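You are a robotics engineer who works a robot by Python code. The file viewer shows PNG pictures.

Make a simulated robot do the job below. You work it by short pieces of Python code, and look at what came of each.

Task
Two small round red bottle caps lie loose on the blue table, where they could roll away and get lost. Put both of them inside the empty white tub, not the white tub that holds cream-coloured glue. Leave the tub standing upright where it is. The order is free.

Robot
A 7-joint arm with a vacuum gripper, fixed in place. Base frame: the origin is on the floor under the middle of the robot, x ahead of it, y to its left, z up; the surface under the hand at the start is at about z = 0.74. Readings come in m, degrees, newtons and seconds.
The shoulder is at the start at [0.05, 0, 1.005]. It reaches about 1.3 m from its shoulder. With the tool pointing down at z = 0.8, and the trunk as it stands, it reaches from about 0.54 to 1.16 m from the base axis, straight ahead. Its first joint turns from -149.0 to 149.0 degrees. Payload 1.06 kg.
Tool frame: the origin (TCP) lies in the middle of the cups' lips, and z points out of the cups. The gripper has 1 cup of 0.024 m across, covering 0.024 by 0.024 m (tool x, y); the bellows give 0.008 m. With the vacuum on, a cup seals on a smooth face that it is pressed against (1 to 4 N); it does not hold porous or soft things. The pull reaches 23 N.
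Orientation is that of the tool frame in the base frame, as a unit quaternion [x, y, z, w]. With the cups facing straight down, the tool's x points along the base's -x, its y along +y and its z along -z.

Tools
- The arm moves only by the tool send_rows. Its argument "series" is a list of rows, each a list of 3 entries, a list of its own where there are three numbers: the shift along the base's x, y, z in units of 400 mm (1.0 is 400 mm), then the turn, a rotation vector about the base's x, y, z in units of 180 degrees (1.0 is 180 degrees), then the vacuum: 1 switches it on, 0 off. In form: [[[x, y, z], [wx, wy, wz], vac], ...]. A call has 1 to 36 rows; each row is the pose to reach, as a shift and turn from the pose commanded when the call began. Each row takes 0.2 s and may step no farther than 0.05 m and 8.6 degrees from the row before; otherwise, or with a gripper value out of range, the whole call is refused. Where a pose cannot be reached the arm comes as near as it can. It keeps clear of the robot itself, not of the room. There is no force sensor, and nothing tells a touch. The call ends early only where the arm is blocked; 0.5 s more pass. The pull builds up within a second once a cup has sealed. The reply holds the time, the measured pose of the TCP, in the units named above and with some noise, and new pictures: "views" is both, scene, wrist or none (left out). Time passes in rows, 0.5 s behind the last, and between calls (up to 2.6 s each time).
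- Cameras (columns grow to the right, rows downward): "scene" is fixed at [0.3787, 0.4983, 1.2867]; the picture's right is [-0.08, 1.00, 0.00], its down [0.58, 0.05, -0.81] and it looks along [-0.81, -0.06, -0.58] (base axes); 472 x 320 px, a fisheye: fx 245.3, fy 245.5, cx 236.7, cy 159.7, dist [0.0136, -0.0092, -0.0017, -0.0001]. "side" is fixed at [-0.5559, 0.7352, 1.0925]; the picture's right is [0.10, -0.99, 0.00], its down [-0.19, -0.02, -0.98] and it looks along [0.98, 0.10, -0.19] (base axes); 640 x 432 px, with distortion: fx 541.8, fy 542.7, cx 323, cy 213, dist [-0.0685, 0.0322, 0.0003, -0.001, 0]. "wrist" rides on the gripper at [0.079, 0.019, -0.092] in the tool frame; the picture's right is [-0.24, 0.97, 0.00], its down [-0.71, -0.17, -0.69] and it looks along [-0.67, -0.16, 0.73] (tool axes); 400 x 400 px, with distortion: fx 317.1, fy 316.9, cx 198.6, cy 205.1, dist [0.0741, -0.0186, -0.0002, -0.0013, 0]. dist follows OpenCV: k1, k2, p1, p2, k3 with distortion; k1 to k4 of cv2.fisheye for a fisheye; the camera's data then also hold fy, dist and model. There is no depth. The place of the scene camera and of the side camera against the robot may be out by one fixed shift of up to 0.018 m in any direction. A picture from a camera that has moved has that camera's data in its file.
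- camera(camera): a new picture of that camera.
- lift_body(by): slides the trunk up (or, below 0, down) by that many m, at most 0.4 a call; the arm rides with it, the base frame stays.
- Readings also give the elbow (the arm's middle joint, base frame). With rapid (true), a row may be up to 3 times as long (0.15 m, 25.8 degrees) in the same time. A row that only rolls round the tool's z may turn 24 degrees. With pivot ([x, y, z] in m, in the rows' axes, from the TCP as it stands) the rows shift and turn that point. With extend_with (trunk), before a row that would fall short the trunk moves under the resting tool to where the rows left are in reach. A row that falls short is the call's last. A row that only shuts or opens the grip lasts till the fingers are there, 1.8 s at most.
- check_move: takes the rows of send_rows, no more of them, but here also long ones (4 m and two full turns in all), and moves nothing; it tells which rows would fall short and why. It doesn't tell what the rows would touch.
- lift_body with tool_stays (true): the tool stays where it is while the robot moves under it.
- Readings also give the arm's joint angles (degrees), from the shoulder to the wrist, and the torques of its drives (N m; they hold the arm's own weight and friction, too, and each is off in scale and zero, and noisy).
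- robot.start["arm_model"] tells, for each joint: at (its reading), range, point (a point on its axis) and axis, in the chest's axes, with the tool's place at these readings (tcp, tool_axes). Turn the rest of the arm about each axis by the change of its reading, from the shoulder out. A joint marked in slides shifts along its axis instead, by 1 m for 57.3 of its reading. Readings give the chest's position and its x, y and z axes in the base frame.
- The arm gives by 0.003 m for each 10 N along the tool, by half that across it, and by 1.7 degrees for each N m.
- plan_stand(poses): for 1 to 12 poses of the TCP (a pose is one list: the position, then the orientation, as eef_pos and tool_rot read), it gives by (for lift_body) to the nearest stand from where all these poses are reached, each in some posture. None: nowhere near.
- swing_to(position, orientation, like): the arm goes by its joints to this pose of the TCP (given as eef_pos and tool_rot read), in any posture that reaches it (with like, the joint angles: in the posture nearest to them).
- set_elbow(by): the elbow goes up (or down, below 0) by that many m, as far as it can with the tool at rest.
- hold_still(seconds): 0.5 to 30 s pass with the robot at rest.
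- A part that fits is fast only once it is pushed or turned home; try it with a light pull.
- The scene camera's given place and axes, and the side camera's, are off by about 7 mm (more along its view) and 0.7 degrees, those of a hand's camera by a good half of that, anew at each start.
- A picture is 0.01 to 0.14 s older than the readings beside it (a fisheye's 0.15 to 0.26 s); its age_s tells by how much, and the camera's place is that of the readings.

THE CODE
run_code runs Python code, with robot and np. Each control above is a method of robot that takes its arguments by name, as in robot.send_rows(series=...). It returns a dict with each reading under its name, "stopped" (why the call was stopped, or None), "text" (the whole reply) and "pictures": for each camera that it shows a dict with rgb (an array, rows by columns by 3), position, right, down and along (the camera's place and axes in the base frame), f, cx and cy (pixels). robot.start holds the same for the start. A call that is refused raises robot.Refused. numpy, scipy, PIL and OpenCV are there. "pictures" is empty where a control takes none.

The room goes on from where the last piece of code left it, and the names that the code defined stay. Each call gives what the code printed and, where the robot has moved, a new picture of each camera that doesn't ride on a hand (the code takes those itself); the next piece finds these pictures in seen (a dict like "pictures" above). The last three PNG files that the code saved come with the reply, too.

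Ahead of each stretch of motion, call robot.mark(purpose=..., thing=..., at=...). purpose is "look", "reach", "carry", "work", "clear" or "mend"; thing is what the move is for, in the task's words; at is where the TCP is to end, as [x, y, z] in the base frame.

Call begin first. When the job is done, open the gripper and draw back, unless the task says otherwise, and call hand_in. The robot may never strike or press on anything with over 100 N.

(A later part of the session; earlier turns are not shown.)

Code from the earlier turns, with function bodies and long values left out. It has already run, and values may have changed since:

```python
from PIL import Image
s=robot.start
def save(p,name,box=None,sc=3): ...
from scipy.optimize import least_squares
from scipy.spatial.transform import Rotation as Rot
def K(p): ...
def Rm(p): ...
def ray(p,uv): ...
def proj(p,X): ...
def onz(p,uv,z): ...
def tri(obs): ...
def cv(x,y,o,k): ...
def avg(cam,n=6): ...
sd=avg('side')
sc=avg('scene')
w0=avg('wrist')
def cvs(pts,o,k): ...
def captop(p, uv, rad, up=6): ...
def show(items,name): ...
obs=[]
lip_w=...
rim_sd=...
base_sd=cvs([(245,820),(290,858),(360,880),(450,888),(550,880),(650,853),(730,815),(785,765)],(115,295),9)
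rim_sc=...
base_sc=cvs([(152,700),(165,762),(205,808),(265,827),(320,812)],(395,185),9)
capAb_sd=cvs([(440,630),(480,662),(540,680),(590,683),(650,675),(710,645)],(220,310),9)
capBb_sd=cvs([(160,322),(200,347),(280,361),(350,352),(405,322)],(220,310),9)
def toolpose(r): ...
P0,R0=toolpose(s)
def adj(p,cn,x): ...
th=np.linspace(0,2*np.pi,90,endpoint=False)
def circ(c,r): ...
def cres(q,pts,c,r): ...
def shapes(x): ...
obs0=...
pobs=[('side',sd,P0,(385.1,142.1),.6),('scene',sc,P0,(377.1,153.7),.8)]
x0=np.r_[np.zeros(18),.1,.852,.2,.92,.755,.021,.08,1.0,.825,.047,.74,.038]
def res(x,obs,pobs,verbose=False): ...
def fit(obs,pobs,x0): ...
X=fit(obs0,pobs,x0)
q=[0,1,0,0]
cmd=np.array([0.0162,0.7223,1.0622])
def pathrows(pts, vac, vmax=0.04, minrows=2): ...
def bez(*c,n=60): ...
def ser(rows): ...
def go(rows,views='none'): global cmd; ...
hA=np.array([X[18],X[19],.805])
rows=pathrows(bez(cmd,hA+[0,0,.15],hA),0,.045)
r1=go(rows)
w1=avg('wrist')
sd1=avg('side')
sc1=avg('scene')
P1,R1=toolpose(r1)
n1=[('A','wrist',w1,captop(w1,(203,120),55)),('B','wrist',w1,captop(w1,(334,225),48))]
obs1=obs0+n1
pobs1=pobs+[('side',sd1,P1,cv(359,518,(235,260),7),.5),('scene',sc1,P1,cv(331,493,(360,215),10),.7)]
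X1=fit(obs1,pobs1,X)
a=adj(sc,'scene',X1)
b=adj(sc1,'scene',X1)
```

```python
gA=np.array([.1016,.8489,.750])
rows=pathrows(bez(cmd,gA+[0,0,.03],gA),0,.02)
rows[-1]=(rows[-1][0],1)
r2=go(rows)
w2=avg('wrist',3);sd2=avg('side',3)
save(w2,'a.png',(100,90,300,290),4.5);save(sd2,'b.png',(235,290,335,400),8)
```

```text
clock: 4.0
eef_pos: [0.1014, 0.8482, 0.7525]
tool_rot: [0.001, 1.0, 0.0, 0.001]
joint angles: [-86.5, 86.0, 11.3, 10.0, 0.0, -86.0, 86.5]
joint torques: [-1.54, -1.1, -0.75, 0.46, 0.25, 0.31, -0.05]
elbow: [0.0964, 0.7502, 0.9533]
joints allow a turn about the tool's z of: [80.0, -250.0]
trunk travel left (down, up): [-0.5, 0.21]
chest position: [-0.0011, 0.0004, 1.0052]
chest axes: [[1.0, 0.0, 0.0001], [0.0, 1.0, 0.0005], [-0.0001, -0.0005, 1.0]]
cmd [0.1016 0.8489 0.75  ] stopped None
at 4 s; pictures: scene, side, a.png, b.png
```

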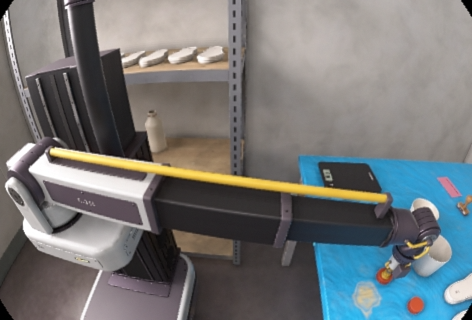

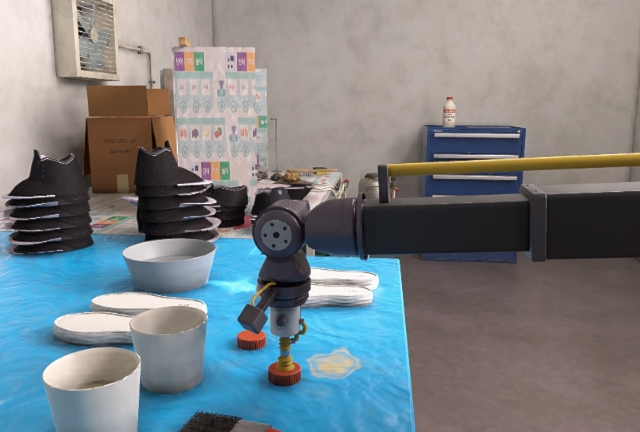

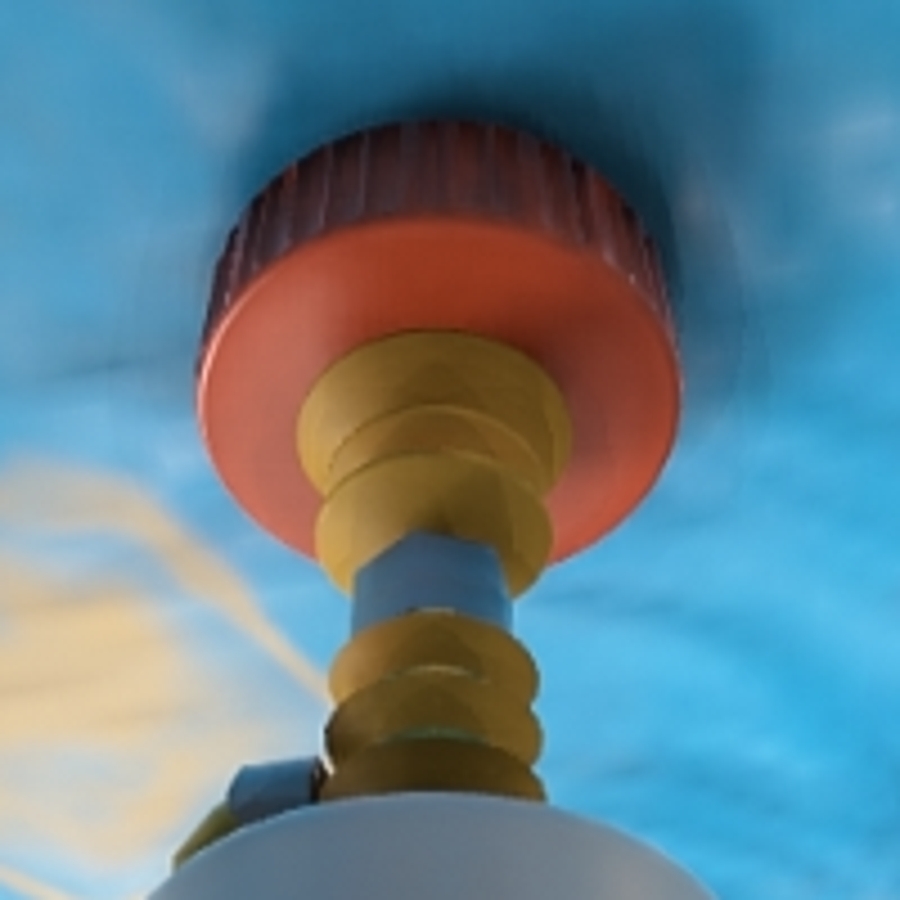

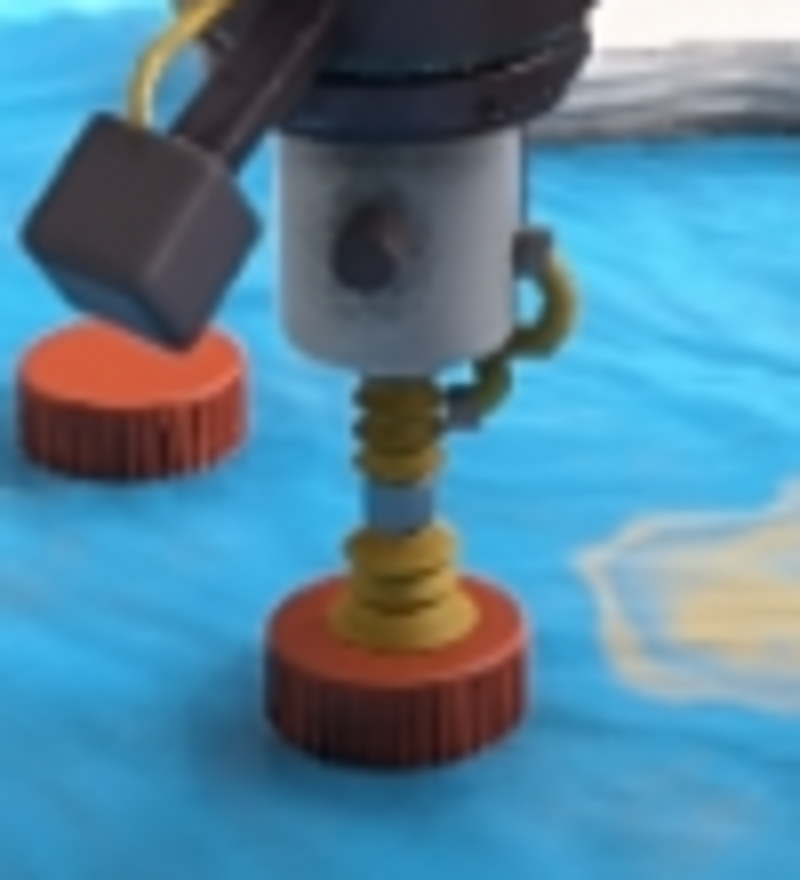

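```python
a=adj(sd,'side',X1);a['position']=a['position']-P0
b=adj(sd1,'side',X1);b['position']=b['position']-P1
for nm,u,v in [('cam low r',(250,275),(165,222)),('cam low l',(115,265),(55,182)),('hose',(515,500),(515,215))]:
    print(nm,tri([(a,cv(*u,(330,0),6)),(b,cv(*v,(235,260),7))]))
hT=np.array([.077,1.000,.865])
path=bez(cmd,cmd+[0,0,.12],[.095,.88,.91],hT+[0,0,.035],hT)
print(path[::6].round(3))
rows=pathrows(path,1,.04)
print(len(rows),robot.check_move(series=ser(rows))['text'])
robot.mark(purpose='carry',thing='first red bottle cap into the empty white tub',at=[.077,1.0,.759])
r3=go(rows)
w3=avg('wrist');sd3=avg('side');sc3=avg('scene')
save(w3,'a.png',None,2.5);save(sd3,'b.png',(110,210,230,400),5);save(sc3,'c.png',(400,200,472,290),10)
```

```text
cam low r (array([-0.08885532,  0.01428593,  0.08963965]), [np.float64(0.0005), np.float64(0.0005)])
cam low l (array([-0.07931083,  0.03471798,  0.09232498]), [np.float64(0.0003), np.float64(0.0003)])
hose (array([ 0.00174497, -0.03043188,  0.06117826]), [np.float64(0.0007), np.float64(0.0007)])
[[0.102 0.849 0.75 ]
 [0.101 0.851 0.794]
 [0.1   0.858 0.829]
 [0.098 0.871 0.855]
 [0.095 0.888 0.874]
 [0.091 0.91  0.885]
 [0.087 0.934 0.891]
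 [0.083 0.958 0.89 ]
 [0.08  0.98  0.885]
 [0.078 0.995 0.876]]
10 every row is in reach
clock: 6.5
eef_pos: [0.077, 0.9994, 0.8648]
tool_rot: [0.001, 1.0, -0.001, 0.001]
joint angles: [-88.5, 93.1, 15.5, 14.3, 0.0, -93.1, 88.5]
joint torques: [-2.68, 5.67, -0.67, -0.71, 0.29, 0.37, 0.0]
elbow: [0.0736, 0.9005, 1.0522]
joints allow a turn about the tool's z of: [80.0, -260.0]
trunk travel left (down, up): [-0.5, 0.21]
chest position: [-0.001, 0.0009, 1.005]
chest axes: [[1.0, 0.0, 0.0], [0.0, 1.0, 0.0], [0.0, 0.0, 1.0]]
cmd [0.077 1.    0.865] stopped None
at 6 s; pictures: scene, side, a.png, b.png, c.png
```

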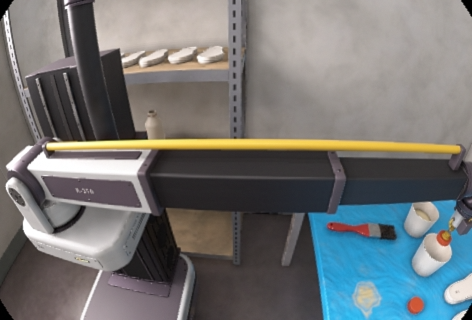

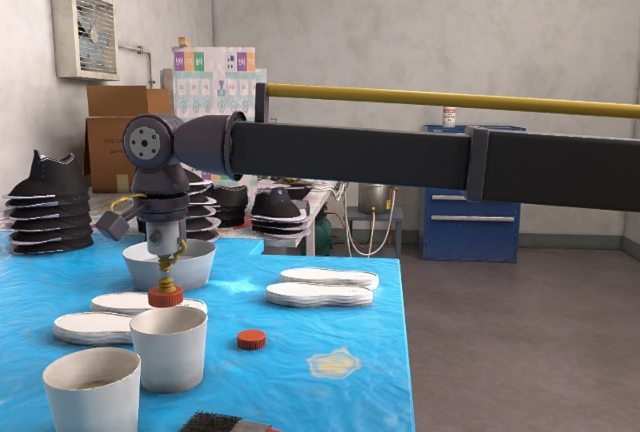

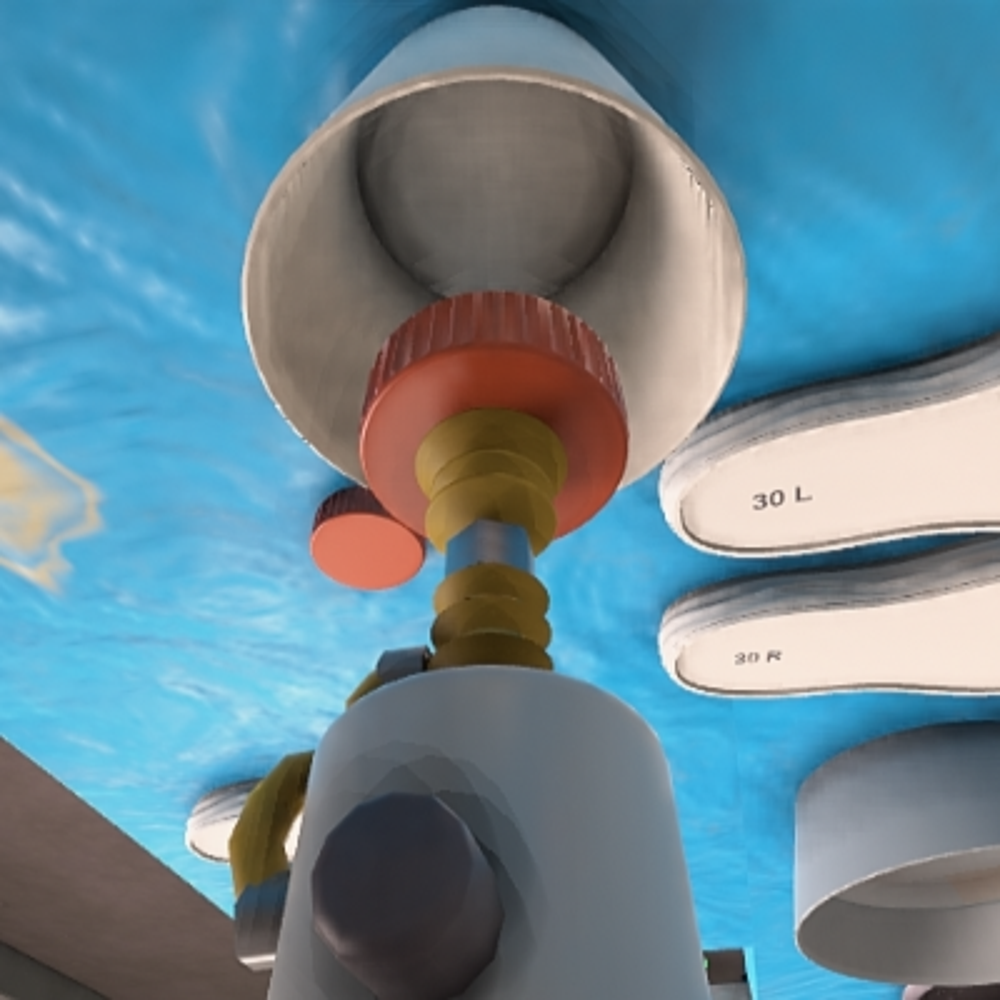

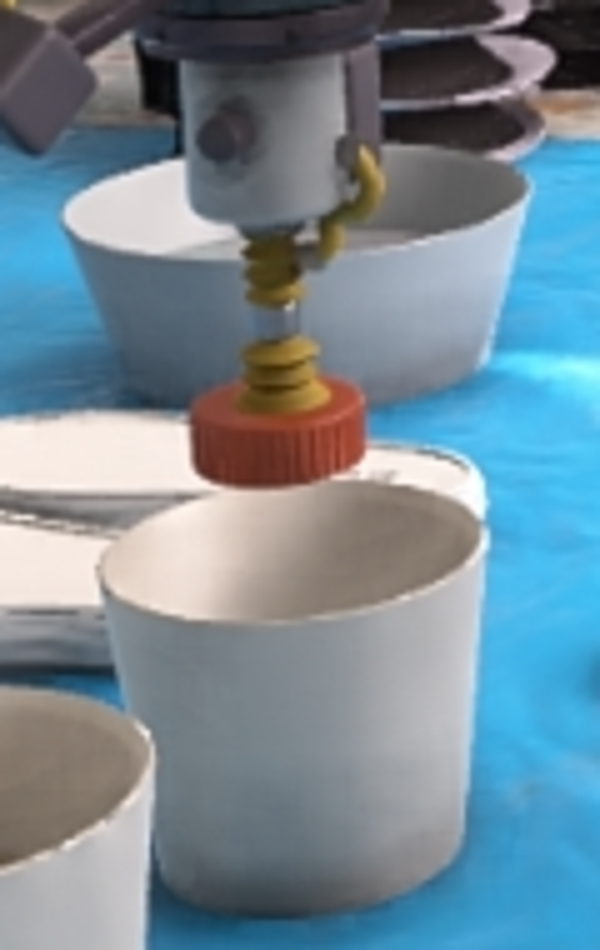

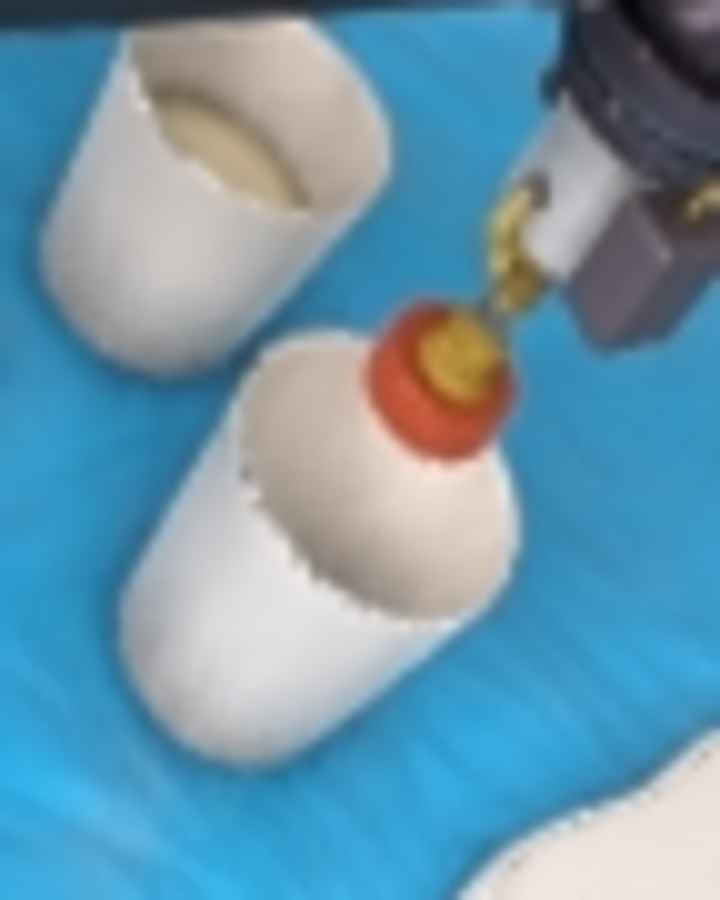

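```python
P3,R3=toolpose(r3)
rim_w=cvs([(340,472),(290,424),(257,360),(242,290),(252,225),(287,162),(340,114),(410,80),(495,67),(580,81),(650,118),(705,170),(737,230),(747,290),(735,360),(700,425),(635,481)],(0,0),2.5)
base_w=cvs([(420,32),(455,11),(495,5),(535,12),(570,32)],(0,0),2.5)
floor_w=cvs([(360,125),(357,170),(370,222),(400,265),(435,291),(560,290),(600,256),(625,210),(634,165),(630,125)],(0,0),2.5)
obs2=obs1+[('rim','wrist',w3,rim_w),('base','wrist',w3,base_w)]
X2=fit(obs2,pobs1,X1)
q=adj(w3,'wrist',X2)
f=least_squares(lambda y:cres(q,floor_w,[X2[24],X2[25],y[0]],y[1]),[.745,.038]);print('floor z,r',f.x,f.fun.round(1))
a=adj(sc,'scene',X2);a['position']=a['position']-P0
b=adj(sc3,'scene',X2);b['position']=b['position']-P3
c=adj(sc1,'scene',X2);c['position']=c['position']-P1
for nm,u,v,w_ in [('top fl',(440,335),(668,260),(505,405)),('bot fl',(385,547),(603,352),(445,505)),('bot fr',(540,550),(675,340),(535,495)),('bot bl',(325,465),(565,293),(420,435))]:
    print(nm,tri([(a,cv(*u,(355,90),11)),(b,cv(*v,(400,200),10)),(c,cv(*w_,(360,215),10))]))
```

```text
A scene [0.48 0.42]
A side [-0.    0.21]
A wrist [0.06 0.31]
B scene [0.34 0.48]
B side [0.06 0.24]
B wrist [0.17 0.43]
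rim side [0.31 0.24]
base side [0.07 0.38]
rim scene [0.28 0.46]
base scene [0.36 0.27]
Ab side [-0.03  0.13]
Bb side [-0.04  0.2 ]
A wrist [-0.49  0.48]
B wrist [0.18 0.61]
rim wrist [-0.24  0.6 ]
base wrist [-0.2   0.87]
lip [0.84 0.34]
tcp side [ 0.47 -0.34]
tcp scene [-0.62 -0.83]
tcp side [-0.94  0.25]
tcp scene [-0.22 -0.17]
cams [-0.0014 -0.0074  0.0119  0.0026  0.0024 -0.0051  0.0078 -0.0058 -0.0086
  0.001   0.0019  0.0004 -0.002   0.0047 -0.009   0.0073 -0.002  -0.008 ]
Ax 0.1007 0.0007
Ay 0.8492 0.0004
Bx 0.2009 0.001
By 0.919 0.0006
ztop 0.755 0.0008
rcap 0.0217 0.0002
Tx 0.0798 0.0007
Ty 0.9992 0.0003
zrim 0.8254 0.0008
rrim 0.0494 0.0003
ztab 0.7407 0.0008
rbase 0.0397 0.0004
floor z,r [0.74093112 0.03797159] [-0.4 -0.8 -0.7 -0.6 -0.2  0.7  0.5  0.3  0.6  0.7]
top fl (array([ 0.03405704, -0.00822468,  0.08407037]), [np.float64(0.0003), np.float64(0.0023), np.float64(0.0025)])
bot fl (array([ 0.03659917, -0.00729916,  0.05151228]), [np.float64(0.001), np.float64(0.0014), np.float64(0.0008)])
bot fr (array([0.03923267, 0.01773495, 0.05455389]), [np.float64(0.0009), np.float64(0.0017), np.float64(0.0019)])
bot bl (array([ 0.01868466, -0.01029711,  0.05382938]), [np.float64(0.0004), np.float64(0.0002), np.float64(0.0004)])
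at 6 s; pictures: none, as the robot has not moved
```

```python
dT=np.array([.074,.9992,.756])
rows=pathrows(bez(cmd,dT+[0,0,.08],dT),1,.028)
r4=go(rows)
w4=avg('wrist',3);sd4=avg('side',3)
save(w4,'a.png',None,2.2);save(sd4,'b.png',(90,260,230,410),6)
```

```text
clock: 7.9
eef_pos: [0.0742, 0.9997, 0.7578]
tool_rot: [0.001, 1.0, -0.001, 0.001]
joint angles: [-88.6, 86.9, 15.5, 14.4, 0.0, -86.9, 88.6]
joint torques: [-1.79, 2.22, -2.36, -1.0, 0.26, 0.22, -0.2]
elbow: [0.0718, 0.9003, 0.9565]
joints allow a turn about the tool's z of: [80.0, -260.0]
trunk travel left (down, up): [-0.5, 0.21]
chest position: [-0.001, 0.0007, 1.0051]
chest axes: [[1.0, 0.0, 0.0], [0.0, 1.0, 0.0002], [0.0, -0.0002, 1.0]]
cmd [0.074  0.9992 0.756 ] stopped None
at 8 s; pictures: scene, side, a.png, b.png
```

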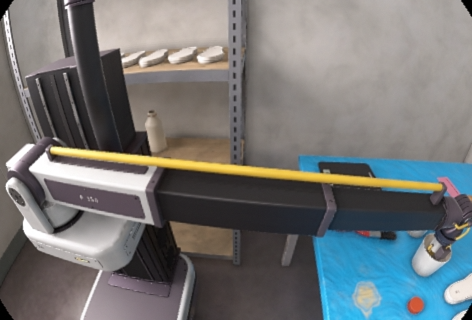

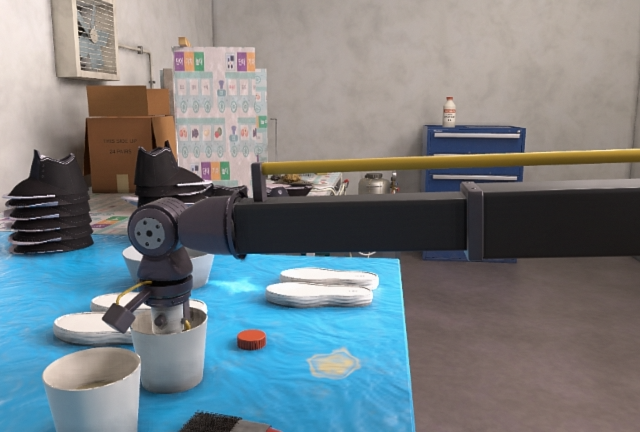

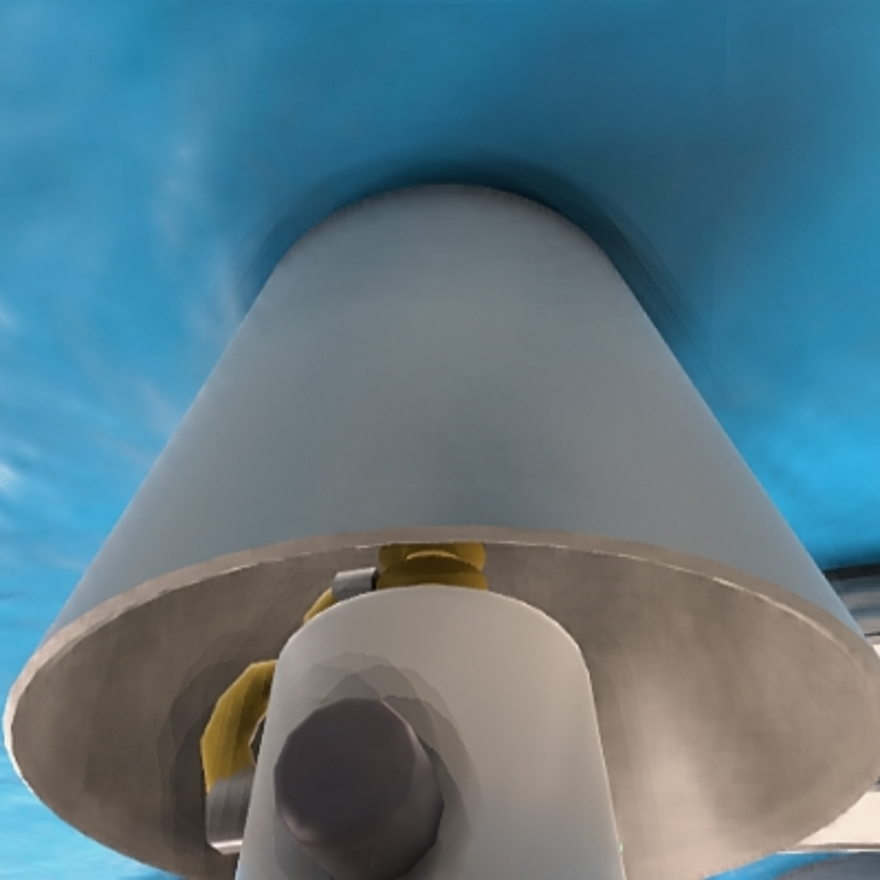

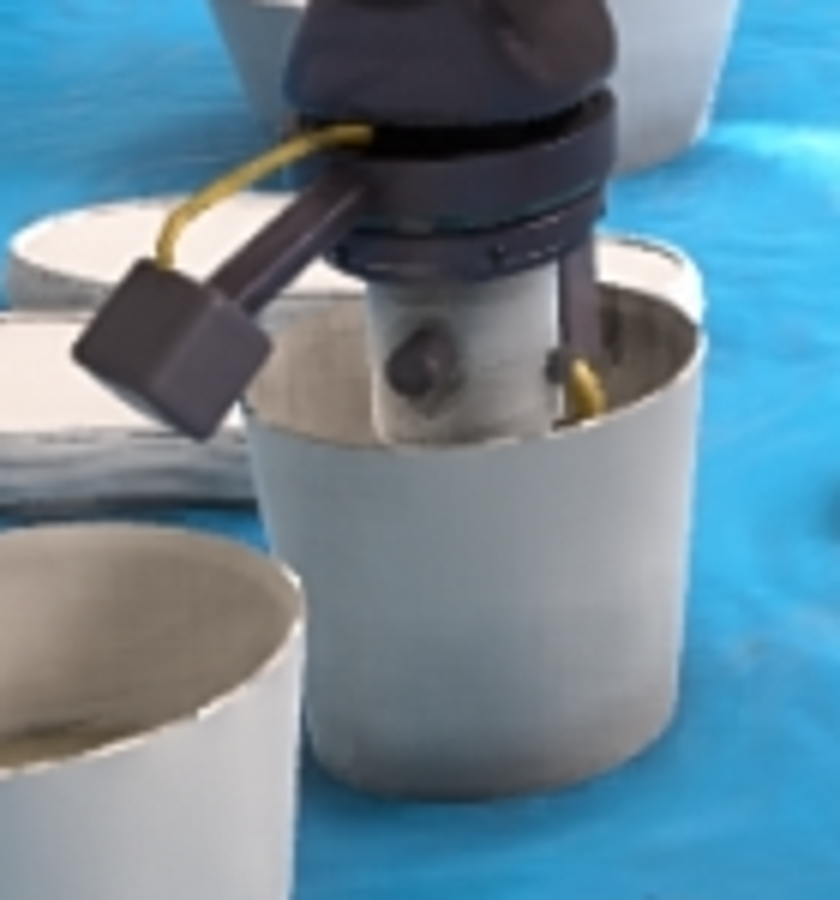

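```python
up=np.array([.076,.999,.855])
robot.mark(purpose='clear',thing='first red bottle cap',at=up.tolist())
rows=[(cmd.copy(),0)]*3+pathrows(bez(cmd,cmd+[0,0,.07],up),0,.035)
r5=go(rows)
w5=avg('wrist')
save(w5,'a.png',None,2.5)
```

```text
clock: 10.2
eef_pos: [0.0759, 1.0002, 0.8554]
tool_rot: [0.001, 1.0, -0.001, 0.001]
joint angles: [-88.5, 92.5, 15.5, 14.3, 0.0, -92.5, 88.5]
joint torques: [-2.35, 28.25, 0.86, 0.51, 0.27, 0.24, -0.18]
elbow: [0.0742, 0.8983, 1.0453]
joints allow a turn about the tool's z of: [80.0, -260.0]
trunk travel left (down, up): [-0.5, 0.21]
chest position: [-0.0011, 0.0005, 1.0047]
chest axes: [[1.0, 0.0, 0.0], [0.0, 1.0, -0.0002], [0.0, 0.0002, 1.0]]
cmd [0.076 0.999 0.855] stopped None
at 10 s; pictures: scene, side, a.png
```

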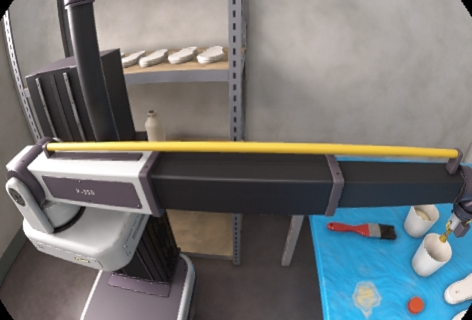

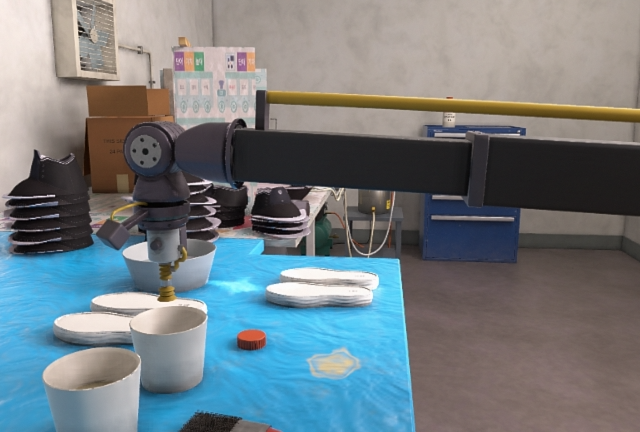

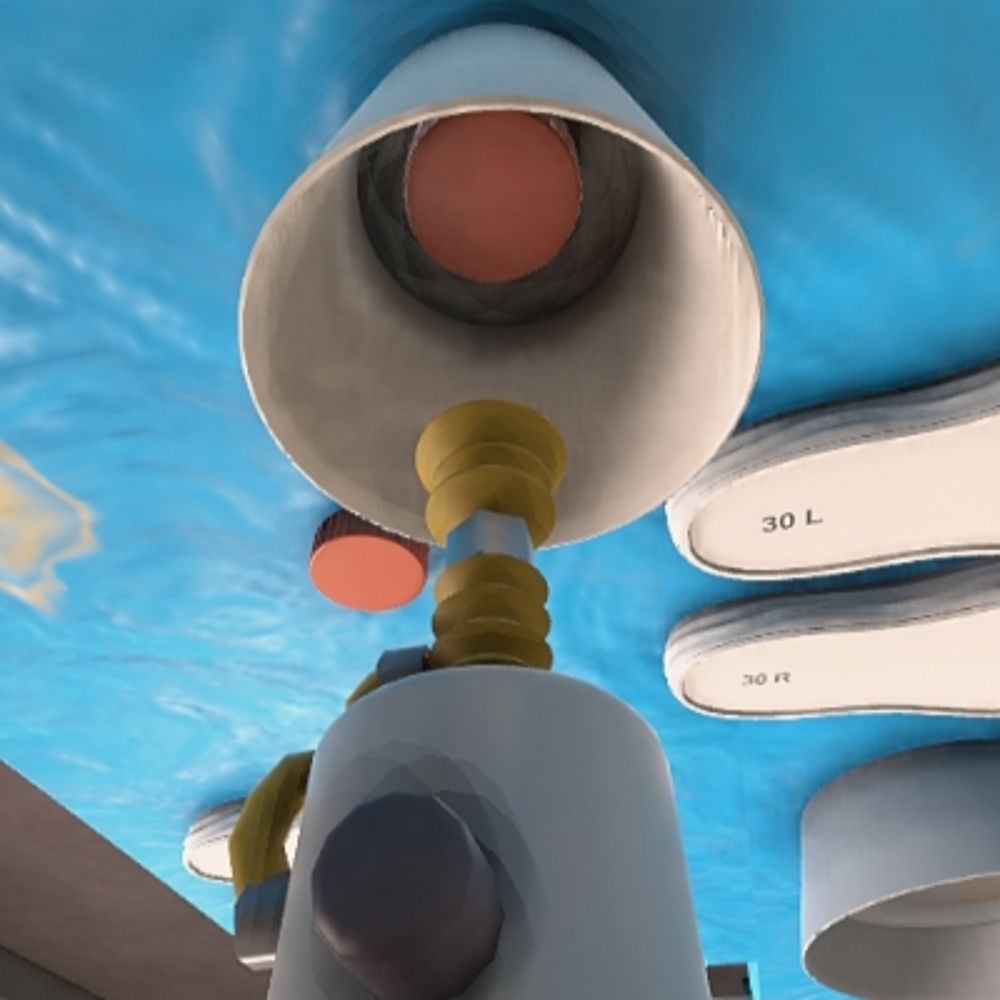

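```python
capin=cvs([(407,197),(420,150),(450,120),(540,120),(570,150),(580,197),(568,242),(535,273),(493,283),(450,273),(420,243)],(0,0),2.5)
q=adj(w5,'wrist',X2)
f=least_squares(lambda y:cres(q,capin,y,X2[23]),[.074,1,.757]);print('cap in tub',f.x,f.fun.round(1))
print('B seen now',onz(q,cv(368,572,(0,0),2.5),X2[22]))
gB=np.array([.2012,.9190,.7505])
path=np.vstack([bez(cmd,[.14,.958,.875],gB+[0,0,.115],gB+[0,0,.035]),[gB]])
rad=np.hypot(path[:,0]-.08,path[:,1]-.999);print('lowest over rim',path[rad<.075,2].min())
rows=pathrows(path,0,.035);rows[-1]=(rows[-1][0],1)
print(np.array([p for p,v in rows]).round(3),robot.check_move(series=ser(rows))['text'])
robot.mark(purpose='reach',thing='second red bottle cap',at=gB.tolist())
r6=go(rows)
w6=avg('wrist',3);sd6=avg('side',3)
save(w6,'a.png',None,2.2);save(sd6,'b.png',(160,250,300,370),6)
```

```text
cap in tub [0.07403709 1.00026409 0.75763646] [-0.  -0.2 -0.3  0.2  0.5 -0.4 -0.  -0.2 -0.3  0.5  0.2]
B seen now [[0.19879879 0.91996416 0.75498201]]
lowest over rim 0.855
[[0.081 0.996 0.857]
 [0.096 0.986 0.86 ]
 [0.117 0.973 0.863]
 [0.144 0.956 0.863]
 [0.171 0.938 0.853]
 [0.192 0.925 0.83 ]
 [0.2   0.92  0.8  ]
 [0.201 0.919 0.775]
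 [0.201 0.919 0.757]
 [0.201 0.919 0.75 ]] every row is in reach
clock: 12.6
eef_pos: [0.2015, 0.9181, 0.7531]
tool_rot: [0.001, 1.0, 0.0, 0.001]
joint angles: [-80.6, 86.4, 13.5, 12.5, 0.0, -86.3, 80.6]
joint torques: [-2.59, 0.3, -1.85, -1.57, 0.58, 0.1, -0.12]
elbow: [0.188, 0.8221, 0.949]
joints allow a turn about the tool's z of: [90.0, -250.0]
trunk travel left (down, up): [-0.5, 0.21]
chest position: [-0.0011, -0.0, 1.0048]
chest axes: [[1.0, -0.0002, 0.0001], [0.0002, 1.0, 0.0003], [-0.0001, -0.0003, 1.0]]
cmd [0.2012 0.919  0.7505] stopped None
at 13 s; pictures: scene, side, a.png, b.png
```

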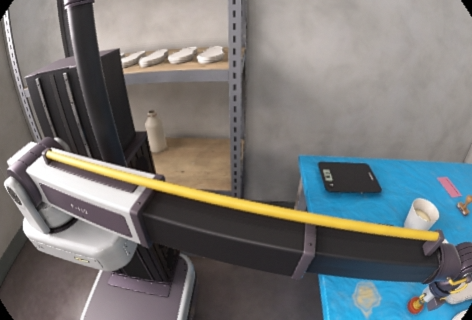

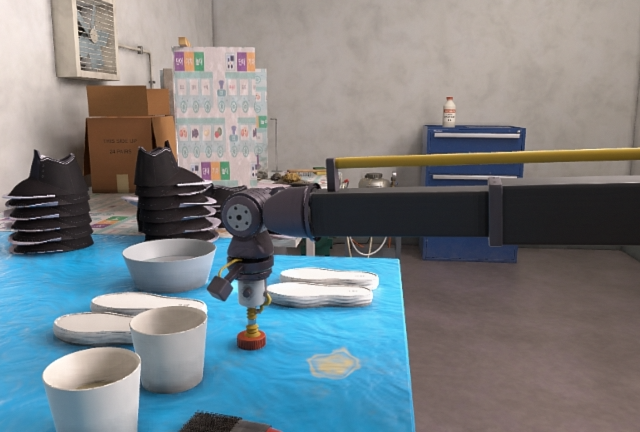

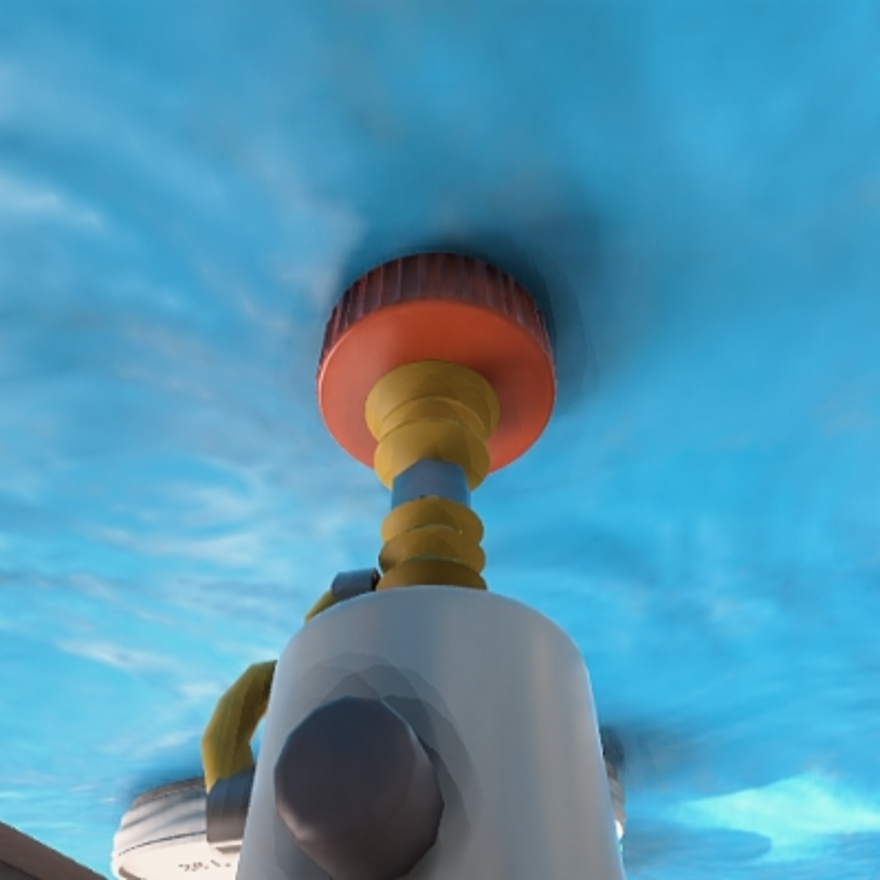

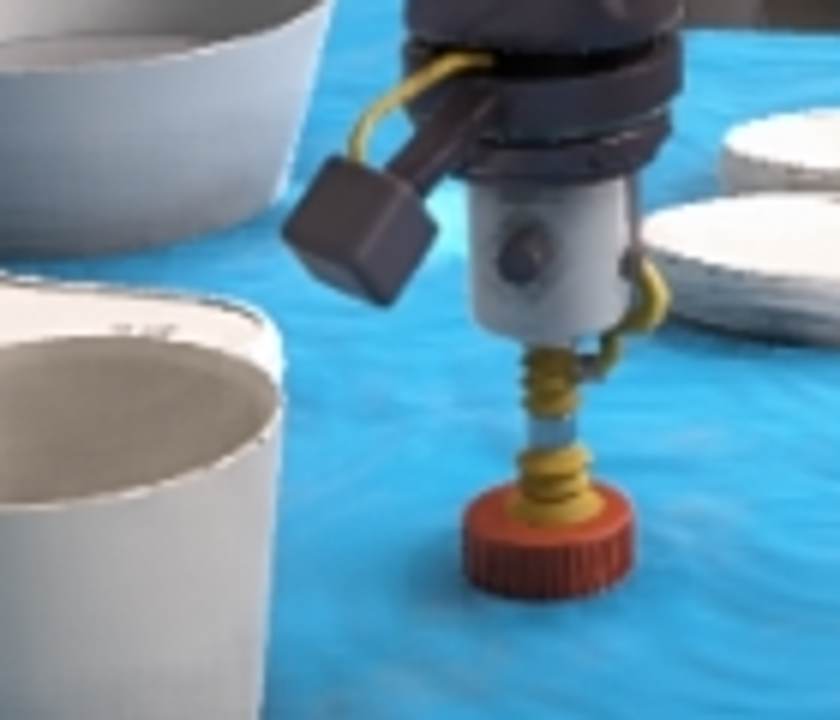

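```python
dB=np.array([.0742,.9992,.7705])
top=np.array([dB[0],dB[1],.85])
path=np.vstack([bez(cmd,cmd+[0,0,.13],[.17,.94,.92],top+[0,0,.07],top),[dB]])
rad=np.hypot(path[:,0]-.08,path[:,1]-.999);print('lowest near rim',path[(rad<.085)&(rad>.012),2].min())
rows=pathrows(path,1,.032)
print(np.array([p for p,v in rows]).round(3),robot.check_move(series=ser(rows))['text'])
robot.mark(purpose='carry',thing='second red bottle cap into the empty white tub',at=dB.tolist())
r7=go(rows)
w7=avg('wrist',3);sd7=avg('side',3)
save(w7,'a.png',None,2.2);save(sd7,'b.png',(90,250,280,410),5)
```

```text
lowest near rim 0.8882963086186836
[[0.201 0.919 0.754]
 [0.201 0.919 0.763]
 [0.201 0.919 0.777]
 [0.199 0.92  0.796]
 [0.196 0.922 0.819]
 [0.19  0.926 0.844]
 [0.179 0.933 0.868]
 [0.161 0.945 0.888]
 [0.137 0.96  0.899]
 [0.112 0.976 0.899]
 [0.089 0.99  0.887]
 [0.076 0.998 0.865]
 [0.074 0.999 0.839]
 [0.074 0.999 0.816]
 [0.074 0.999 0.797]
 [0.074 0.999 0.783]
 [0.074 0.999 0.774]
 [0.074 0.999 0.77 ]] every row is in reach
clock: 16.4
eef_pos: [0.0744, 0.9987, 0.7734]
tool_rot: [0.001, 1.0, 0.0, 0.001]
joint angles: [-88.6, 87.8, 15.4, 14.4, 0.0, -87.7, 88.6]
joint torques: [-1.89, 0.33, -1.63, -0.24, 0.24, 0.31, -0.14]
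elbow: [0.0731, 0.8977, 0.9711]
joints allow a turn about the tool's z of: [80.0, -260.0]
trunk travel left (down, up): [-0.5, 0.21]
chest position: [-0.0006, -0.001, 1.0042]
chest axes: [[1.0, 0.0, 0.0001], [0.0, 1.0, 0.0005], [-0.0001, -0.0005, 1.0]]
cmd [0.0742 0.9992 0.7705] stopped None
at 16 s; pictures: scene, side, a.png, b.png
```

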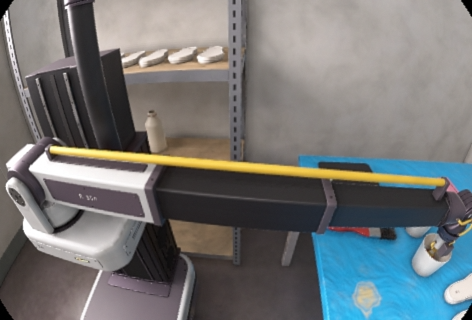

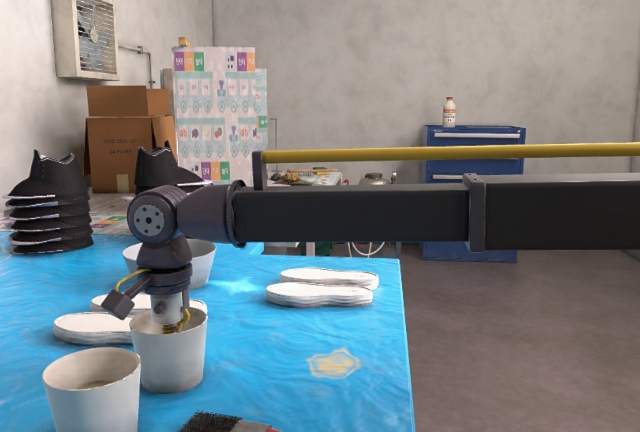

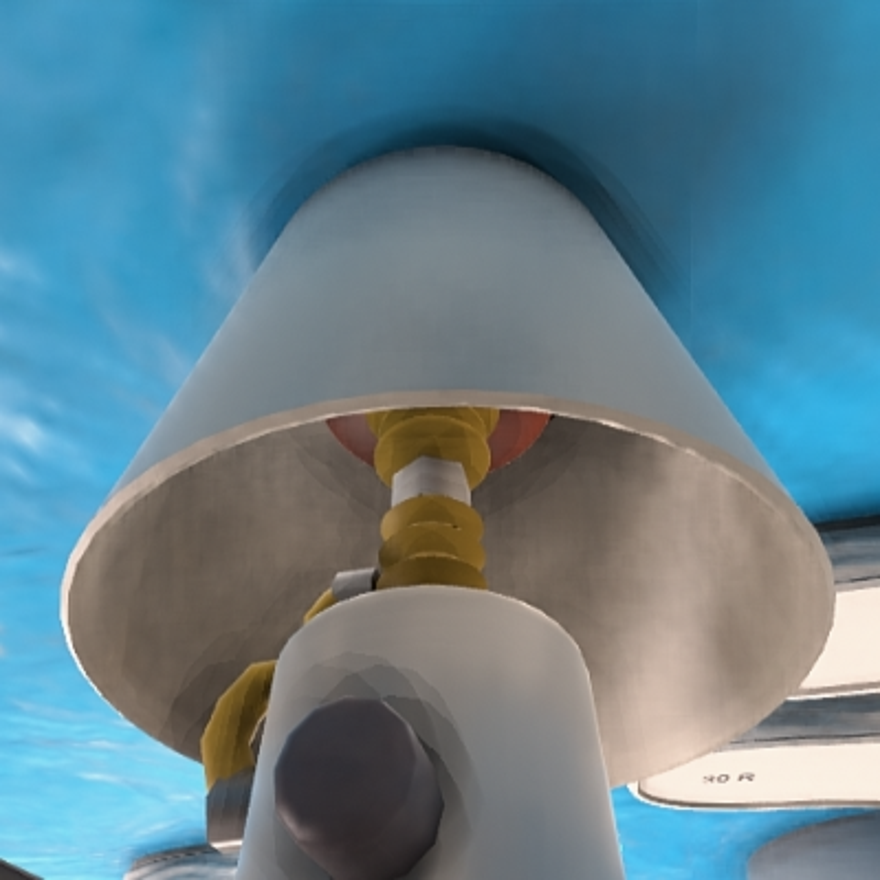

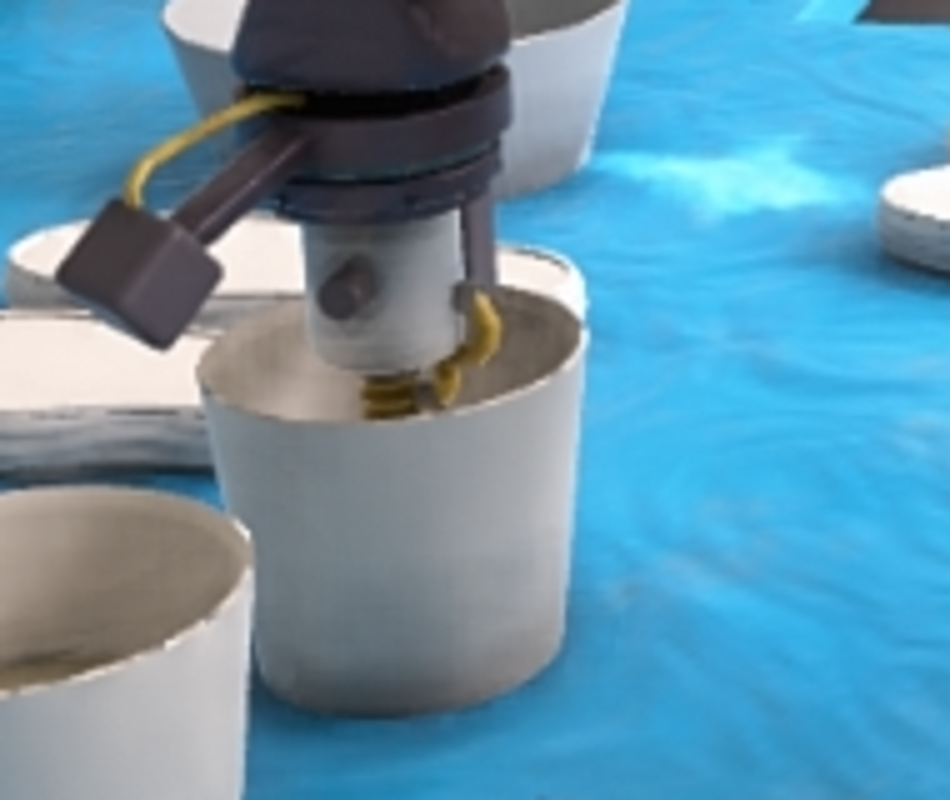

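```python
up=np.array([.074,.999,.94])
robot.mark(purpose='clear',thing='second red bottle cap',at=up.tolist())
rows=[(cmd.copy(),0)]*3+pathrows(bez(cmd,up),0,.04)
r8=go(rows)
w8=avg('wrist');sd8=avg('side');sc8=avg('scene')
save(w8,'a.png',None,2.5);save(w8,'b.png',(140,0,270,130),7)
Image.fromarray(np.hstack([sd['rgb'][220:,:420],sd8['rgb'][220:,:420]])).resize((1680,424)).save('c.png')
```

```text
clock: 19.0
eef_pos: [0.074, 0.9999, 0.9397]
tool_rot: [0.001, 1.0, 0.0, 0.001]
joint angles: [-88.6, 97.4, 15.6, 14.6, 0.0, -97.3, 88.6]
joint torques: [-1.88, 27.69, 2.92, 2.42, 0.32, 0.2, -0.08]
elbow: [0.0702, 0.9, 1.1187]
joints allow a turn about the tool's z of: [80.0, -260.0]
trunk travel left (down, up): [-0.5, 0.21]
chest position: [0.0006, 0.0004, 1.0038]
chest axes: [[1.0, 0.0, 0.0], [0.0, 1.0, -0.0002], [0.0, 0.0002, 1.0]]
cmd [0.074 0.999 0.94 ] stopped None
at 19 s; pictures: scene, side, a.png, b.png, c.png
```

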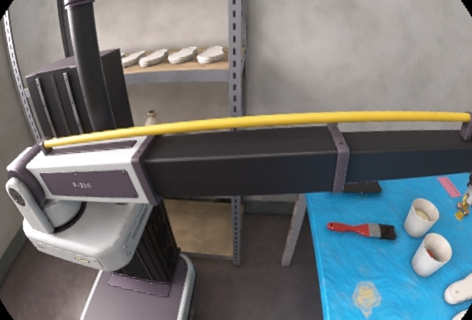

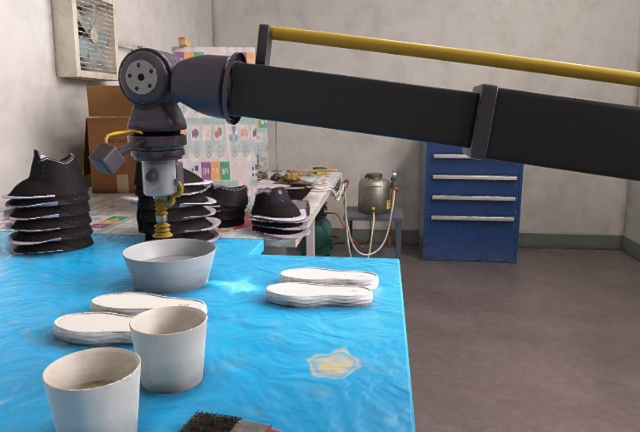

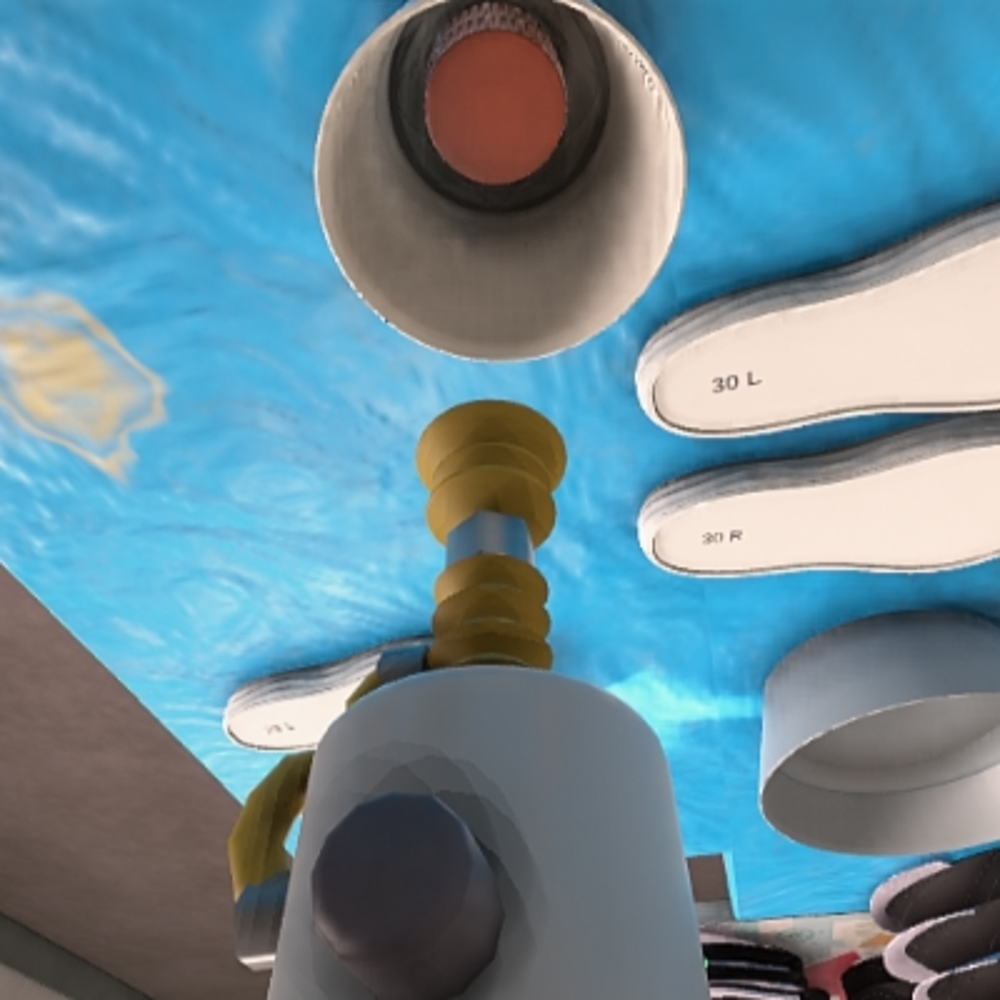

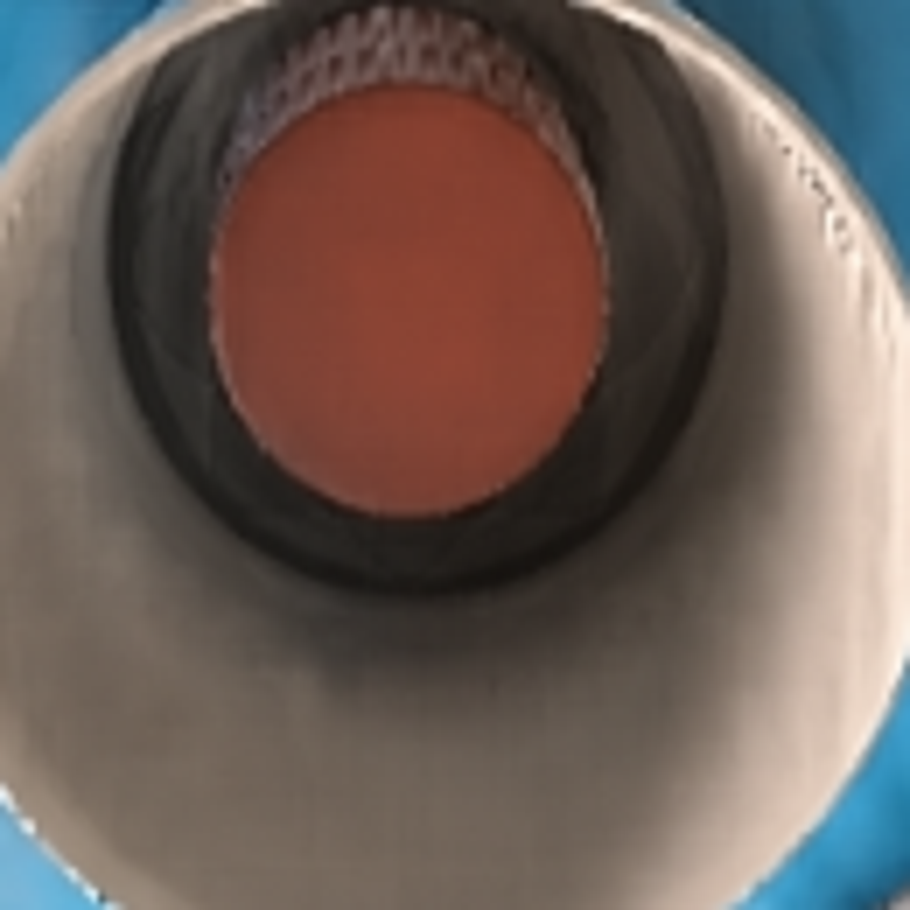

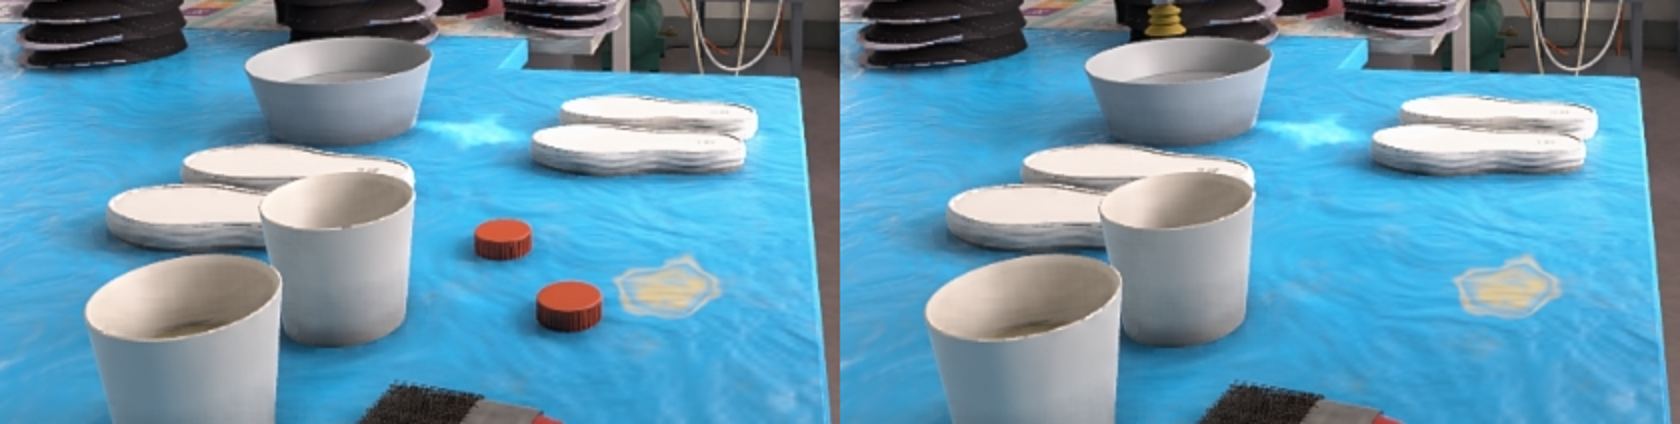

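Request:
hand_in()

```text
Handed in.
```

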